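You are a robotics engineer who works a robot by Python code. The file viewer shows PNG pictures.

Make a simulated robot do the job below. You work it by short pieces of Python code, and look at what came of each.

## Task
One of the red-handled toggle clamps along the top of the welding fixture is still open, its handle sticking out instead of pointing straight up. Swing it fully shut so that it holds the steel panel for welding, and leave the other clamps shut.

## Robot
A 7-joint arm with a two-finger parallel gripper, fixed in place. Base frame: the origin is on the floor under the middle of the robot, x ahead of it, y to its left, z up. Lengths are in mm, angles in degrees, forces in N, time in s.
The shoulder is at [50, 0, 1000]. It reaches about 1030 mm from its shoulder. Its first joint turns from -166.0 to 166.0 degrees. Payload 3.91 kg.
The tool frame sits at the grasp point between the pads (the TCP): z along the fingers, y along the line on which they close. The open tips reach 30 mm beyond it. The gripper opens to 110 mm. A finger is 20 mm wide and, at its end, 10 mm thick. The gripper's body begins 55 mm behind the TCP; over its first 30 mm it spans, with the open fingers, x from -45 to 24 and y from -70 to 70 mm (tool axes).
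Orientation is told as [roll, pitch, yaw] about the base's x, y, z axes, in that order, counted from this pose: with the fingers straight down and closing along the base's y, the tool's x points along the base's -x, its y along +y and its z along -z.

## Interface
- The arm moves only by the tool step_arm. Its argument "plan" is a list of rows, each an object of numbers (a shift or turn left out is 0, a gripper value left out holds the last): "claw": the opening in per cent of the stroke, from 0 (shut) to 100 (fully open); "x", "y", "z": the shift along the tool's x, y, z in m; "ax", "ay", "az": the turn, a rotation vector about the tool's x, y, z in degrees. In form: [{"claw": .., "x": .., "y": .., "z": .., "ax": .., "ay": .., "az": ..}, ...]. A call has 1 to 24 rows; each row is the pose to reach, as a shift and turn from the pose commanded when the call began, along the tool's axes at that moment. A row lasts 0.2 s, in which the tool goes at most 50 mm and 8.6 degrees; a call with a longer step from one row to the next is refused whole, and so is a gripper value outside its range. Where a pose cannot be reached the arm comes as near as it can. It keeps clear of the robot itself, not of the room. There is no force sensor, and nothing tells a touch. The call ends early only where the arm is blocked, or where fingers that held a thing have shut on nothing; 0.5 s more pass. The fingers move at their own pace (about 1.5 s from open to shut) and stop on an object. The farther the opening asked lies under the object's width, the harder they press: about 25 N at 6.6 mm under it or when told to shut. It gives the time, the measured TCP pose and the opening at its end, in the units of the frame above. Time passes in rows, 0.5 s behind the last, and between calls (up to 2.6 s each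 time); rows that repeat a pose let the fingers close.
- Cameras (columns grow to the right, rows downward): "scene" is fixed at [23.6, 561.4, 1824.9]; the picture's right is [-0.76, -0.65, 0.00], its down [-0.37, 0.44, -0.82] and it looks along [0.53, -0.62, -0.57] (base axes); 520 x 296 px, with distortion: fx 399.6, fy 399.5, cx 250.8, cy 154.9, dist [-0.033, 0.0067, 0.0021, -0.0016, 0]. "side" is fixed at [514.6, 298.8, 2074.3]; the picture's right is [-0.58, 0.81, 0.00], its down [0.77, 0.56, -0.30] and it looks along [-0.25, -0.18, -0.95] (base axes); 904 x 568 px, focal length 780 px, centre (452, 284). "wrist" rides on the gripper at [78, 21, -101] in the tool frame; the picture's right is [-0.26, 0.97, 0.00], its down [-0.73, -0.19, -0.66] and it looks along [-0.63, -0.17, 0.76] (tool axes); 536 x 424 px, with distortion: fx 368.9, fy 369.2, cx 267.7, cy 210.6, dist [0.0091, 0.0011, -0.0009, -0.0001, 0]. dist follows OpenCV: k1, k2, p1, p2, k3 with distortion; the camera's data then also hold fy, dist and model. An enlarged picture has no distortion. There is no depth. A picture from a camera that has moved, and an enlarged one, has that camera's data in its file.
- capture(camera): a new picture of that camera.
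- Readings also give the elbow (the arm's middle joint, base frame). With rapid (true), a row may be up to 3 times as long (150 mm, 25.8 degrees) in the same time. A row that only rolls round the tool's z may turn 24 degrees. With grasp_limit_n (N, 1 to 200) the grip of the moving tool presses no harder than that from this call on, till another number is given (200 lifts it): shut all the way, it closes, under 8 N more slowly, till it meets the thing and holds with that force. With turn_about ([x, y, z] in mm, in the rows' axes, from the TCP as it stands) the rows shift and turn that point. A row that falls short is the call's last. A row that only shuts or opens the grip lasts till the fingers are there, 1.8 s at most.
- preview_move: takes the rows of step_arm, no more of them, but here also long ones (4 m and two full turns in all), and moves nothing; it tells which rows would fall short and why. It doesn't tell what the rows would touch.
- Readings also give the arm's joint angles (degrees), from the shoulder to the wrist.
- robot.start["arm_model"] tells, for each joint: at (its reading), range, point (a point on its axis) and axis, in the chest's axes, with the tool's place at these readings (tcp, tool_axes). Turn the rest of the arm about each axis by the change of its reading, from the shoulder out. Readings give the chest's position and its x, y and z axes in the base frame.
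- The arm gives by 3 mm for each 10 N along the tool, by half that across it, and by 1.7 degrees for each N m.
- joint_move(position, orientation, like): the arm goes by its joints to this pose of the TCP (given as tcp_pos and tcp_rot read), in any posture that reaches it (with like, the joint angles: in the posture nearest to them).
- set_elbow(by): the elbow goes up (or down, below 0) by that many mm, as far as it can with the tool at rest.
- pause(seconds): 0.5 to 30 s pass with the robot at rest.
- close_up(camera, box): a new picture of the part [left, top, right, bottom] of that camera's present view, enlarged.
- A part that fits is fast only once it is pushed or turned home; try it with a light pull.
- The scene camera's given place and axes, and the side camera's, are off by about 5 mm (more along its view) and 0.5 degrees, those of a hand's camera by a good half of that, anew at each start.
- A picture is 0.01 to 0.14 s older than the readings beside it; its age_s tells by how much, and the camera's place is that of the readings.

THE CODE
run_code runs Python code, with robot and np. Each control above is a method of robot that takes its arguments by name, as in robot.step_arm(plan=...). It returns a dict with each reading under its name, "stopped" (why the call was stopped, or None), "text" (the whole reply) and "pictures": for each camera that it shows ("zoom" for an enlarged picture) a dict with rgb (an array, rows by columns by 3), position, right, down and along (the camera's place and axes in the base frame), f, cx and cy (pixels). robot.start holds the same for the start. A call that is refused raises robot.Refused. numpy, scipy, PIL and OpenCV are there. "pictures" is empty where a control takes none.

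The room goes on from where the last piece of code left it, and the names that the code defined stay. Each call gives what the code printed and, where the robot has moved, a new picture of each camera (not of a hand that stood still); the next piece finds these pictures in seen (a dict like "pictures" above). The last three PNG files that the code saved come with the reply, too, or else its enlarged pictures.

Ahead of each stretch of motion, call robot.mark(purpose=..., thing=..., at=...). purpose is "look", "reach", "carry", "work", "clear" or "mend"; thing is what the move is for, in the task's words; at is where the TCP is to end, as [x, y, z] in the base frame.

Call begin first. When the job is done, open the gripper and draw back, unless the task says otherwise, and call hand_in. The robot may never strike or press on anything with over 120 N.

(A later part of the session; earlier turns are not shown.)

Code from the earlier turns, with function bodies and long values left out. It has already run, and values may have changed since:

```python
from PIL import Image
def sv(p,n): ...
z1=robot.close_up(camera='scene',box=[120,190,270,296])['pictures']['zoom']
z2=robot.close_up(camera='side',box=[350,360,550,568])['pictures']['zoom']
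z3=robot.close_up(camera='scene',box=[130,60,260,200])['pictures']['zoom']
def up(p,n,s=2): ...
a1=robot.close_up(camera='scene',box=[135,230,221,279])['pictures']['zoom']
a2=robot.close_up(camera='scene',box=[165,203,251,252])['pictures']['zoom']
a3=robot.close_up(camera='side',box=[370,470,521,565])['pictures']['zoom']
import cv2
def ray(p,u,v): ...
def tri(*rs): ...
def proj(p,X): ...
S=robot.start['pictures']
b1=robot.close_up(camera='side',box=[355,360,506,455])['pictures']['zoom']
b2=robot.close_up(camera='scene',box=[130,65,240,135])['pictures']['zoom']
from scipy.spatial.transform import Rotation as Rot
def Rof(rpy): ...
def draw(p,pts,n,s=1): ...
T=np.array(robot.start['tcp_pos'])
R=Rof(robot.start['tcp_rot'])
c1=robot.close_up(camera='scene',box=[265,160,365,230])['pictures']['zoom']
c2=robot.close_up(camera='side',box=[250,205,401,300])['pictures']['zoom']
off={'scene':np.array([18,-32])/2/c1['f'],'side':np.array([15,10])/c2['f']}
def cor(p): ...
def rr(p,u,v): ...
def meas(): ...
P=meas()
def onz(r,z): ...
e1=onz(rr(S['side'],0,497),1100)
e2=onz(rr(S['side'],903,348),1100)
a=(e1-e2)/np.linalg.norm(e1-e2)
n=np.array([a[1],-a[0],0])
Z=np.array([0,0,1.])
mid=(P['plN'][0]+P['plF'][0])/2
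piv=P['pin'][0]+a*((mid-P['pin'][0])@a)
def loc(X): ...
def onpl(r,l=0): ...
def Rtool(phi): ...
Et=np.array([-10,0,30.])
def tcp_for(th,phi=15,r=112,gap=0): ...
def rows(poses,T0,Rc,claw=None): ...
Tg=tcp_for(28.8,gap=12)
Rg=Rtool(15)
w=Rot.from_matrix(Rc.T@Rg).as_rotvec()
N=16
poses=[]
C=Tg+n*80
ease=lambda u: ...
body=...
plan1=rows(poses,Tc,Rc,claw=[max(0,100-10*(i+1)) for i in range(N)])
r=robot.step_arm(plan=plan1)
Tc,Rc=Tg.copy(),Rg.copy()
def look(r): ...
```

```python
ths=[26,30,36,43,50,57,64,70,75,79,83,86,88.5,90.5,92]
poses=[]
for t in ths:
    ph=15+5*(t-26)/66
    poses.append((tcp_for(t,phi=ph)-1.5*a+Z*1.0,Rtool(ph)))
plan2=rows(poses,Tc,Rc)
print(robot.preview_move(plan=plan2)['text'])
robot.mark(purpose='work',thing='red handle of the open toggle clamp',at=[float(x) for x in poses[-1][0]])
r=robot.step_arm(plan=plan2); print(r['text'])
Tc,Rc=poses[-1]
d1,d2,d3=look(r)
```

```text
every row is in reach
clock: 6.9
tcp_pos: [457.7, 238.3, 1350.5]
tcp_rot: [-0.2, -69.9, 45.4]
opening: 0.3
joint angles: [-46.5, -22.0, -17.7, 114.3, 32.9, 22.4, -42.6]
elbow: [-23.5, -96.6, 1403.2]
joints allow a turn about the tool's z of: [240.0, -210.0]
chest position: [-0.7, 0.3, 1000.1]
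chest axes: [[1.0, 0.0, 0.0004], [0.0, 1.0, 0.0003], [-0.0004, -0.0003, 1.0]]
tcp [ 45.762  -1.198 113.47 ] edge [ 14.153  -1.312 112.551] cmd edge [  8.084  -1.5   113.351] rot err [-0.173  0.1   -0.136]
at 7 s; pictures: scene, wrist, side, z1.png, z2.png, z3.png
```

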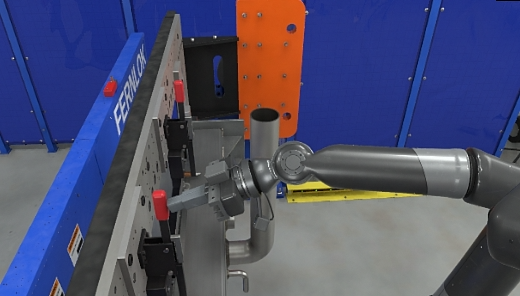

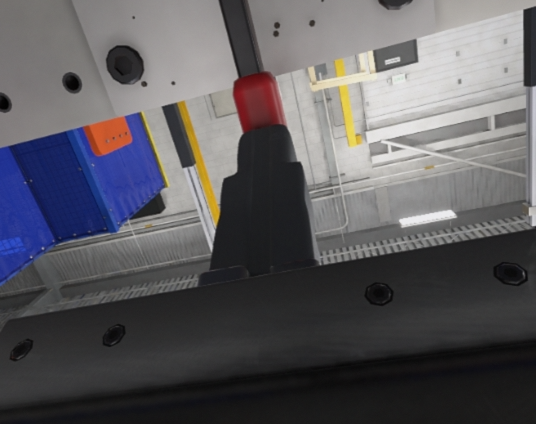

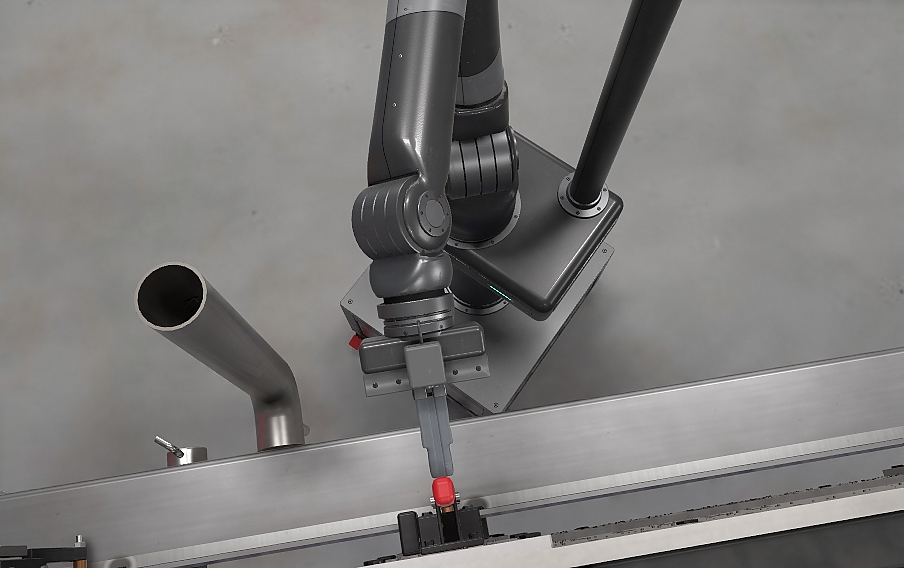

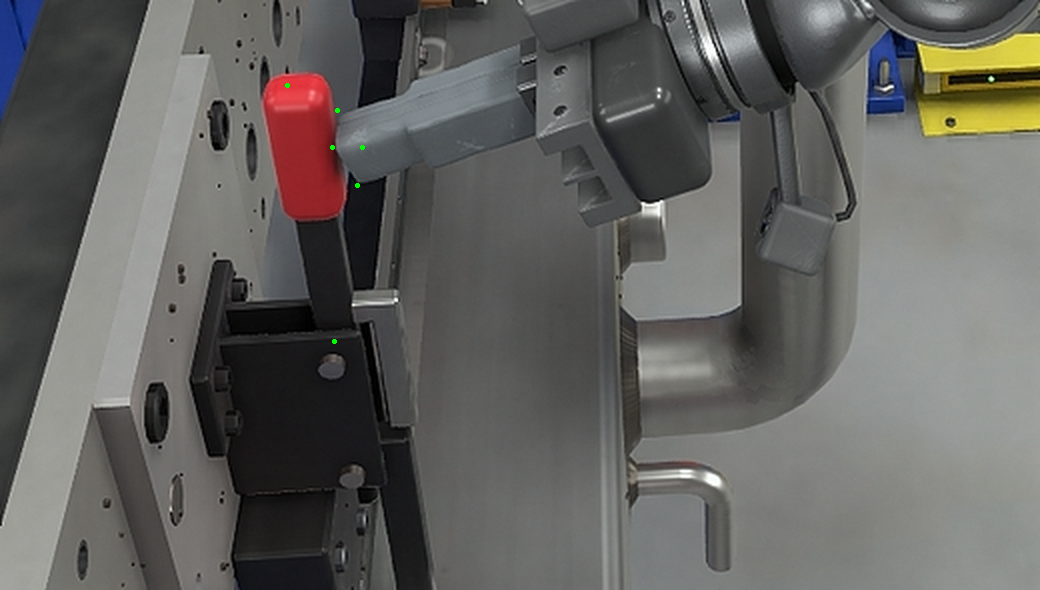

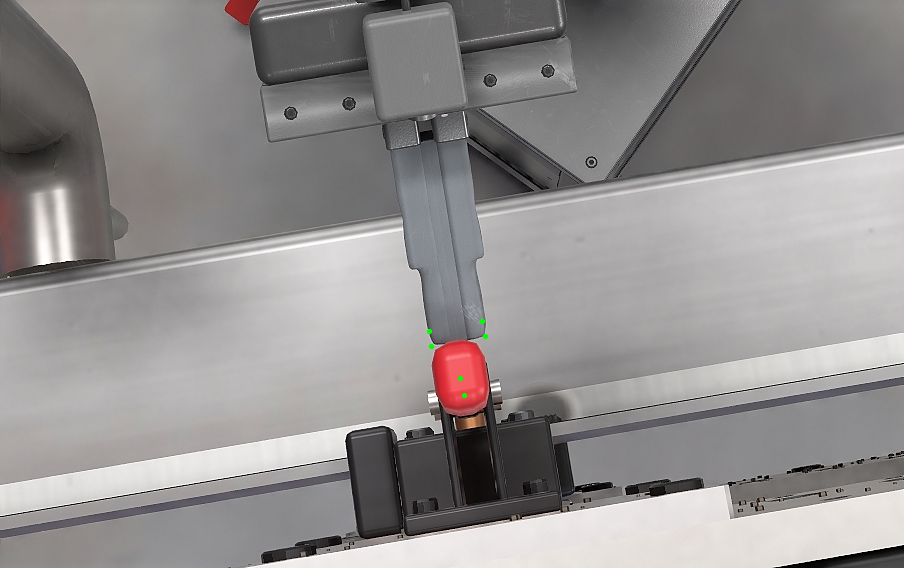

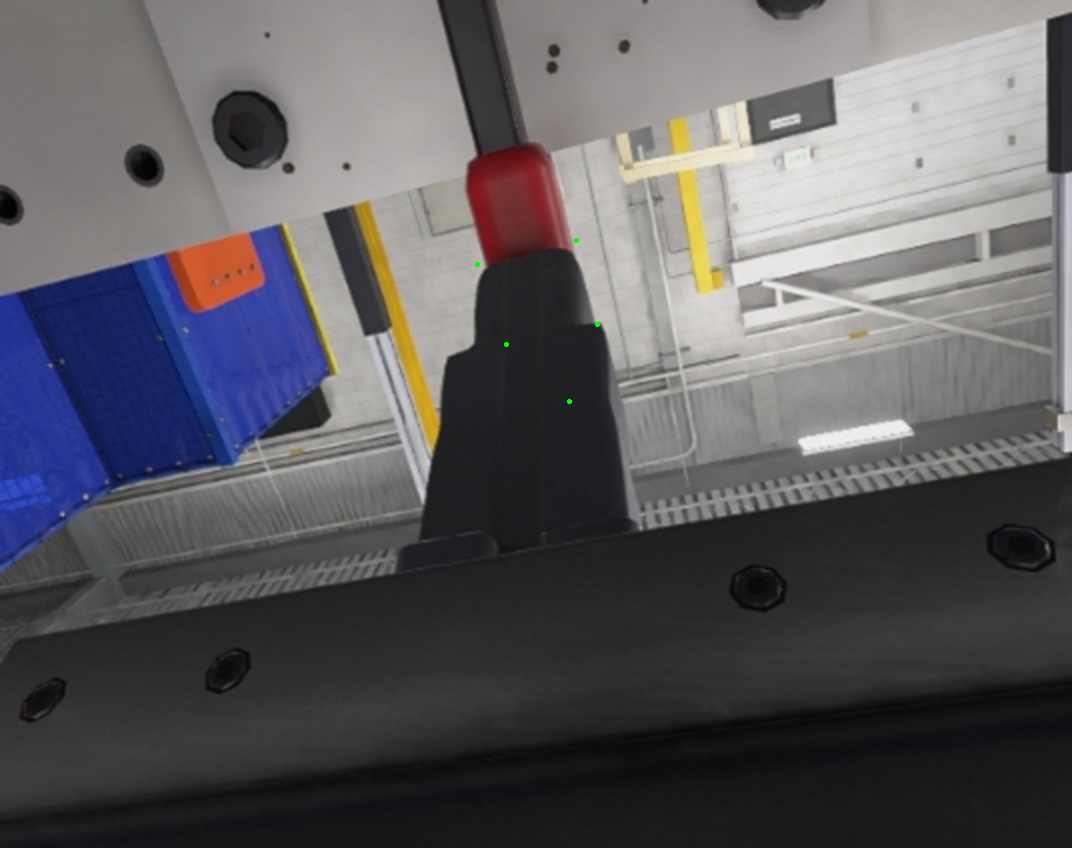

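```python
e1=robot.close_up(camera='scene',box=[125,183,215,262])['pictures']['zoom']
e2=robot.close_up(camera='scene',box=[140,75,226,140])['pictures']['zoom']
e3=robot.close_up(camera='side',box=[370,460,521,555])['pictures']['zoom']; draw(cor(e3),[piv,piv+133*Z],'z3.png')
pin2=onz(rr(b2,496/2,520/2),piv[2]); print(loc(pin2))
piv2=pin2+15.1*a
def rect(p,o,sc=5):
    p=cor(p)
    ss=np.arange(-50,50,1/sc);zz=np.arange(150,-20,-1/sc)
    X=o+ss[None,:,None]*n+zz[:,None,None]*Z-p['position']
    u=p['cx']+p['f']*(X@p['right'])/(X@p['along']);v=p['cy']+p['f']*(X@p['down'])/(X@p['along'])
    return cv2.remap(np.asarray(p['rgb']).astype(np.uint8),u.astype('f4'),v.astype('f4'),cv2.INTER_CUBIC),ss,zz
def ang(p,o):
    im,ss,zz=rect(p,o); f=im.astype(int); m=(f[...,0]-f[...,1]>60)
    for z in(90,100,110,120):
        i=np.argmin(abs(zz-z)); j=np.where(m[i])[0]; print(z,round(ss[j.min()],1),round(ss[j.max()],1),round((ss[j.min()]+ss[j.max()])/2,2))
    im=im.copy(); im[:,250]=(0,255,0); return im
Image.fromarray(np.hstack([ang(e1,piv),ang(e2,piv2)])).save('z1.png')
```

```text
[  0.059 437.516   0.   ]
90 -10.2 11.8 0.8
100 -10.2 10.8 0.3
110 -10.2 12.8 1.3
120 -10.2 14.0 1.9
90 -10.4 13.8 1.7
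100 -10.4 13.8 1.7
110 -10.4 13.6 1.6
120 -10.4 13.8 1.7
at 7 s; pictures: z3.png, z1.png
```

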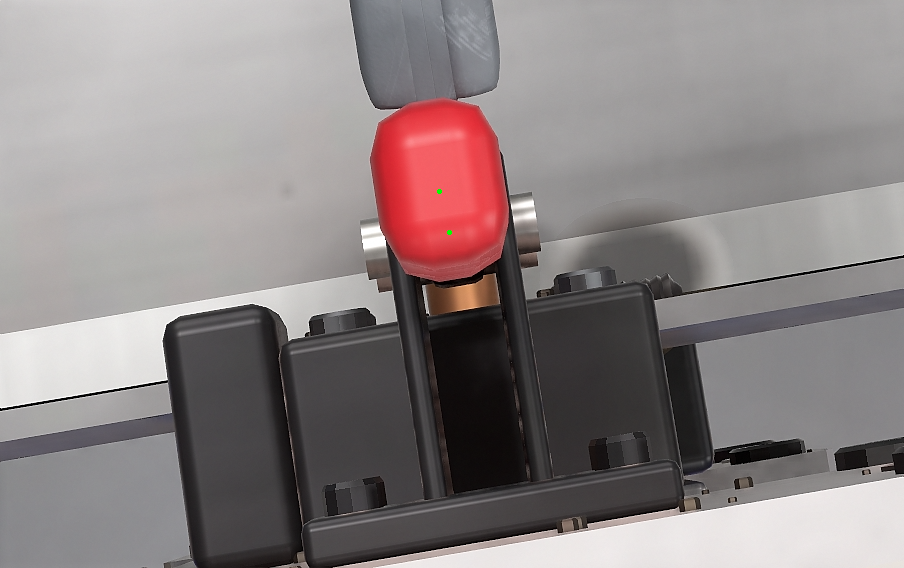

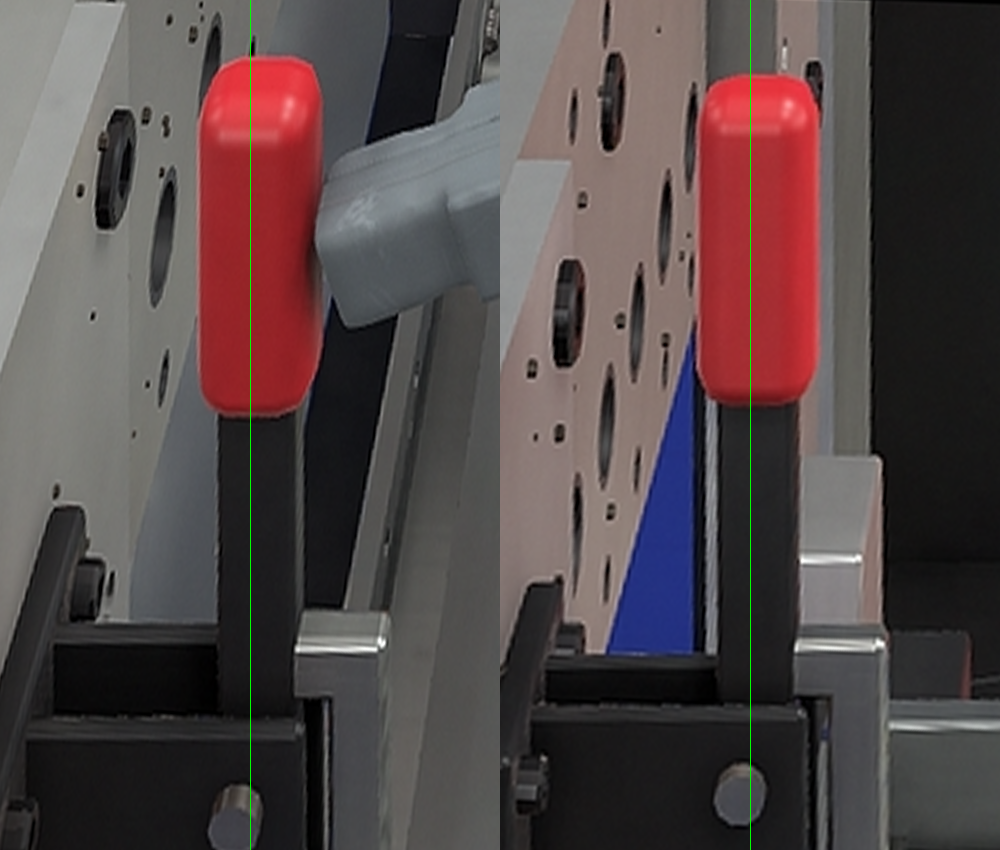

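```python
ds=[5,15,32,54,78,99,113,120]
poses=[(Tc-Rc[:,2]*d,Rc) for d in ds]
plan3=rows(poses,Tc,Rc,claw=[0,0,25,50,75,100,100,100])
print(robot.preview_move(plan=plan3)['text'])
robot.mark(purpose='clear',thing='red handle of the toggle clamp',at=[float(x) for x in poses[-1][0]])
r=robot.step_arm(plan=plan3); print(r['text'])
Tc,Rc=poses[-1]
e1=robot.close_up(camera='scene',box=[125,183,215,262])['pictures']['zoom']
e2=robot.close_up(camera='scene',box=[140,75,226,140])['pictures']['zoom']
e3=robot.close_up(camera='side',box=[370,460,521,555])['pictures']['zoom']; draw(cor(e3),[piv,piv+133*Z],'z3.png')
Image.fromarray(np.hstack([ang(e1,piv),ang(e2,piv2)])).save('z1.png')
e4=robot.close_up(camera='scene',box=[110,180,280,296])['pictures']['zoom']; up(e4,'z2.png')
```

```text
every row is in reach
clock: 9.0
tcp_pos: [382.8, 161.9, 1393.7]
tcp_rot: [-0.4, -70.0, 45.1]
opening: 109.5
joint angles: [-37.3, -34.9, -13.5, 115.8, 26.4, 34.2, -36.4]
elbow: [-110.3, -131.2, 1365.2]
joints allow a turn about the tool's z of: [230.0, -210.0]
chest position: [-0.4, 0.5, 1000.1]
chest axes: [[1.0, 0.0, 0.0], [0.0, 1.0, 0.0], [0.0, 0.0, 1.0]]
90 -10.2 14.4 2.1
100 -10.2 14.2 2.0
110 -10.2 14.2 2.0
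120 -10.2 14.2 2.0
90 -10.4 13.6 1.6
100 -10.4 13.6 1.6
110 -10.4 13.6 1.6
120 -10.4 13.6 1.6
at 9 s; pictures: scene, wrist, side, z3.png, z1.png, z2.png
```

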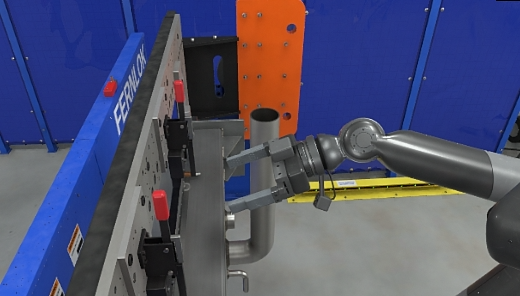

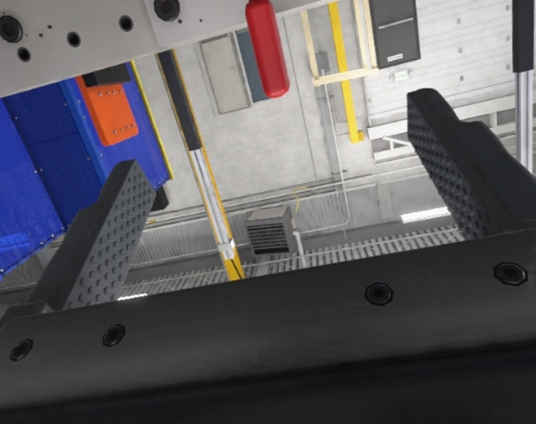

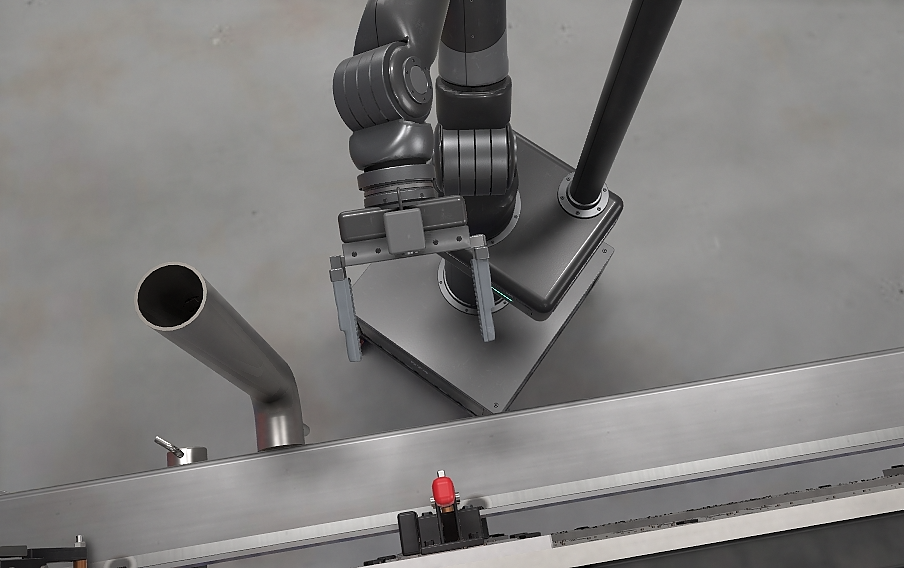

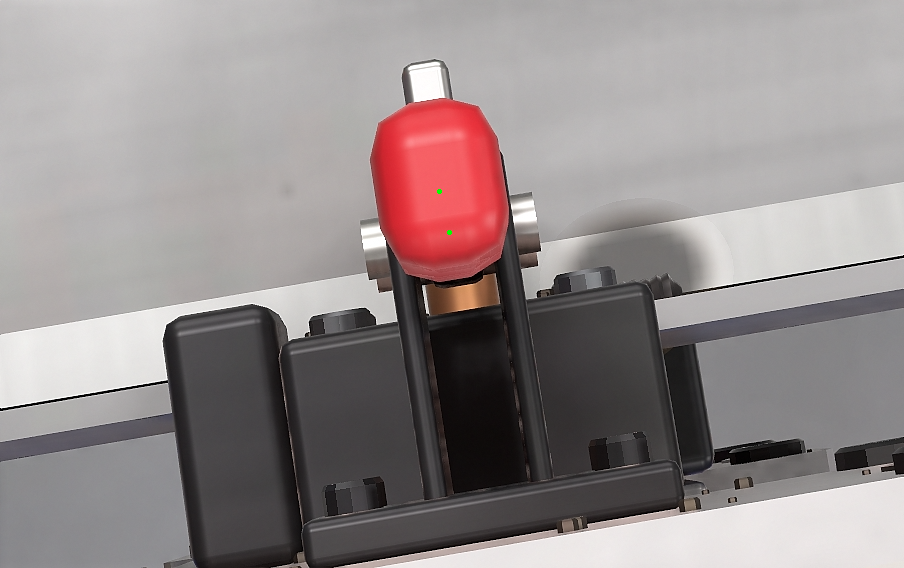

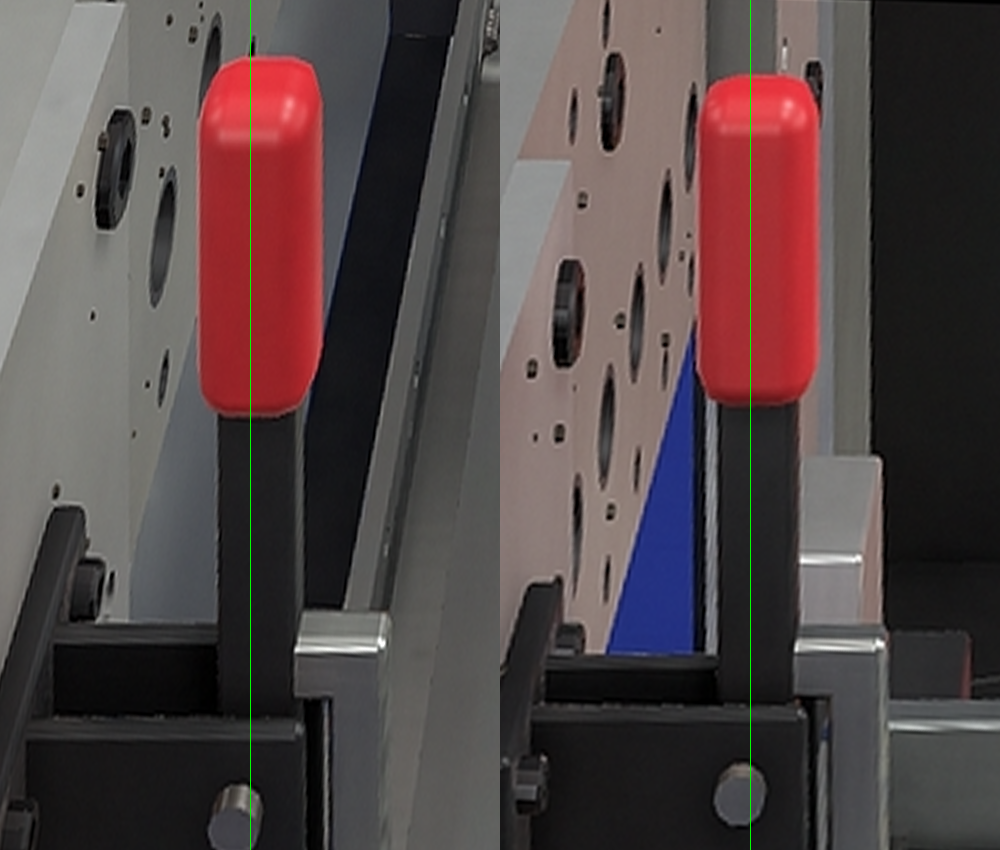

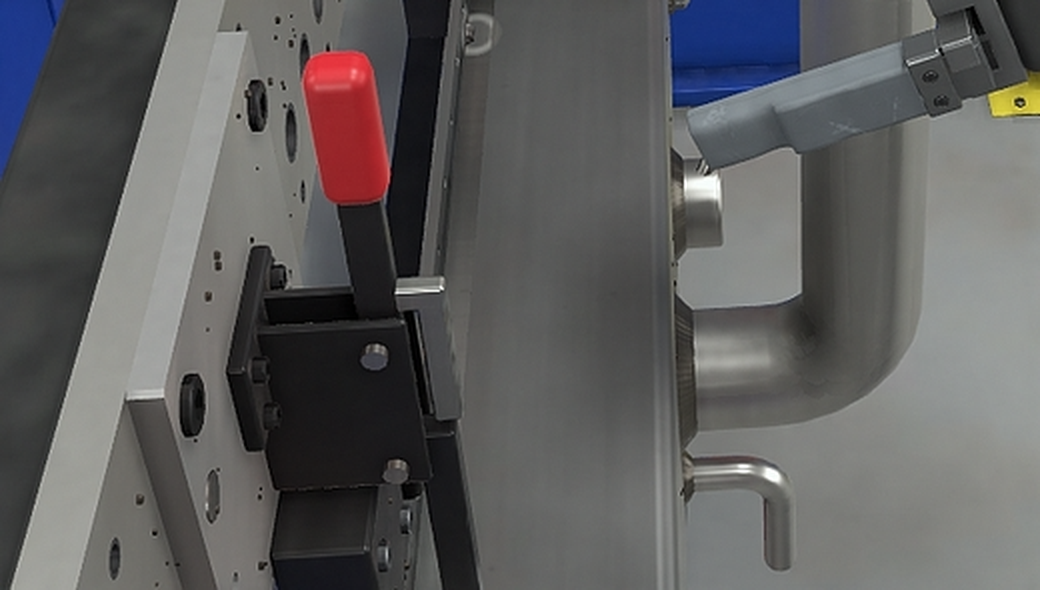

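Request:
hand_in()

```text
Handed in.
```

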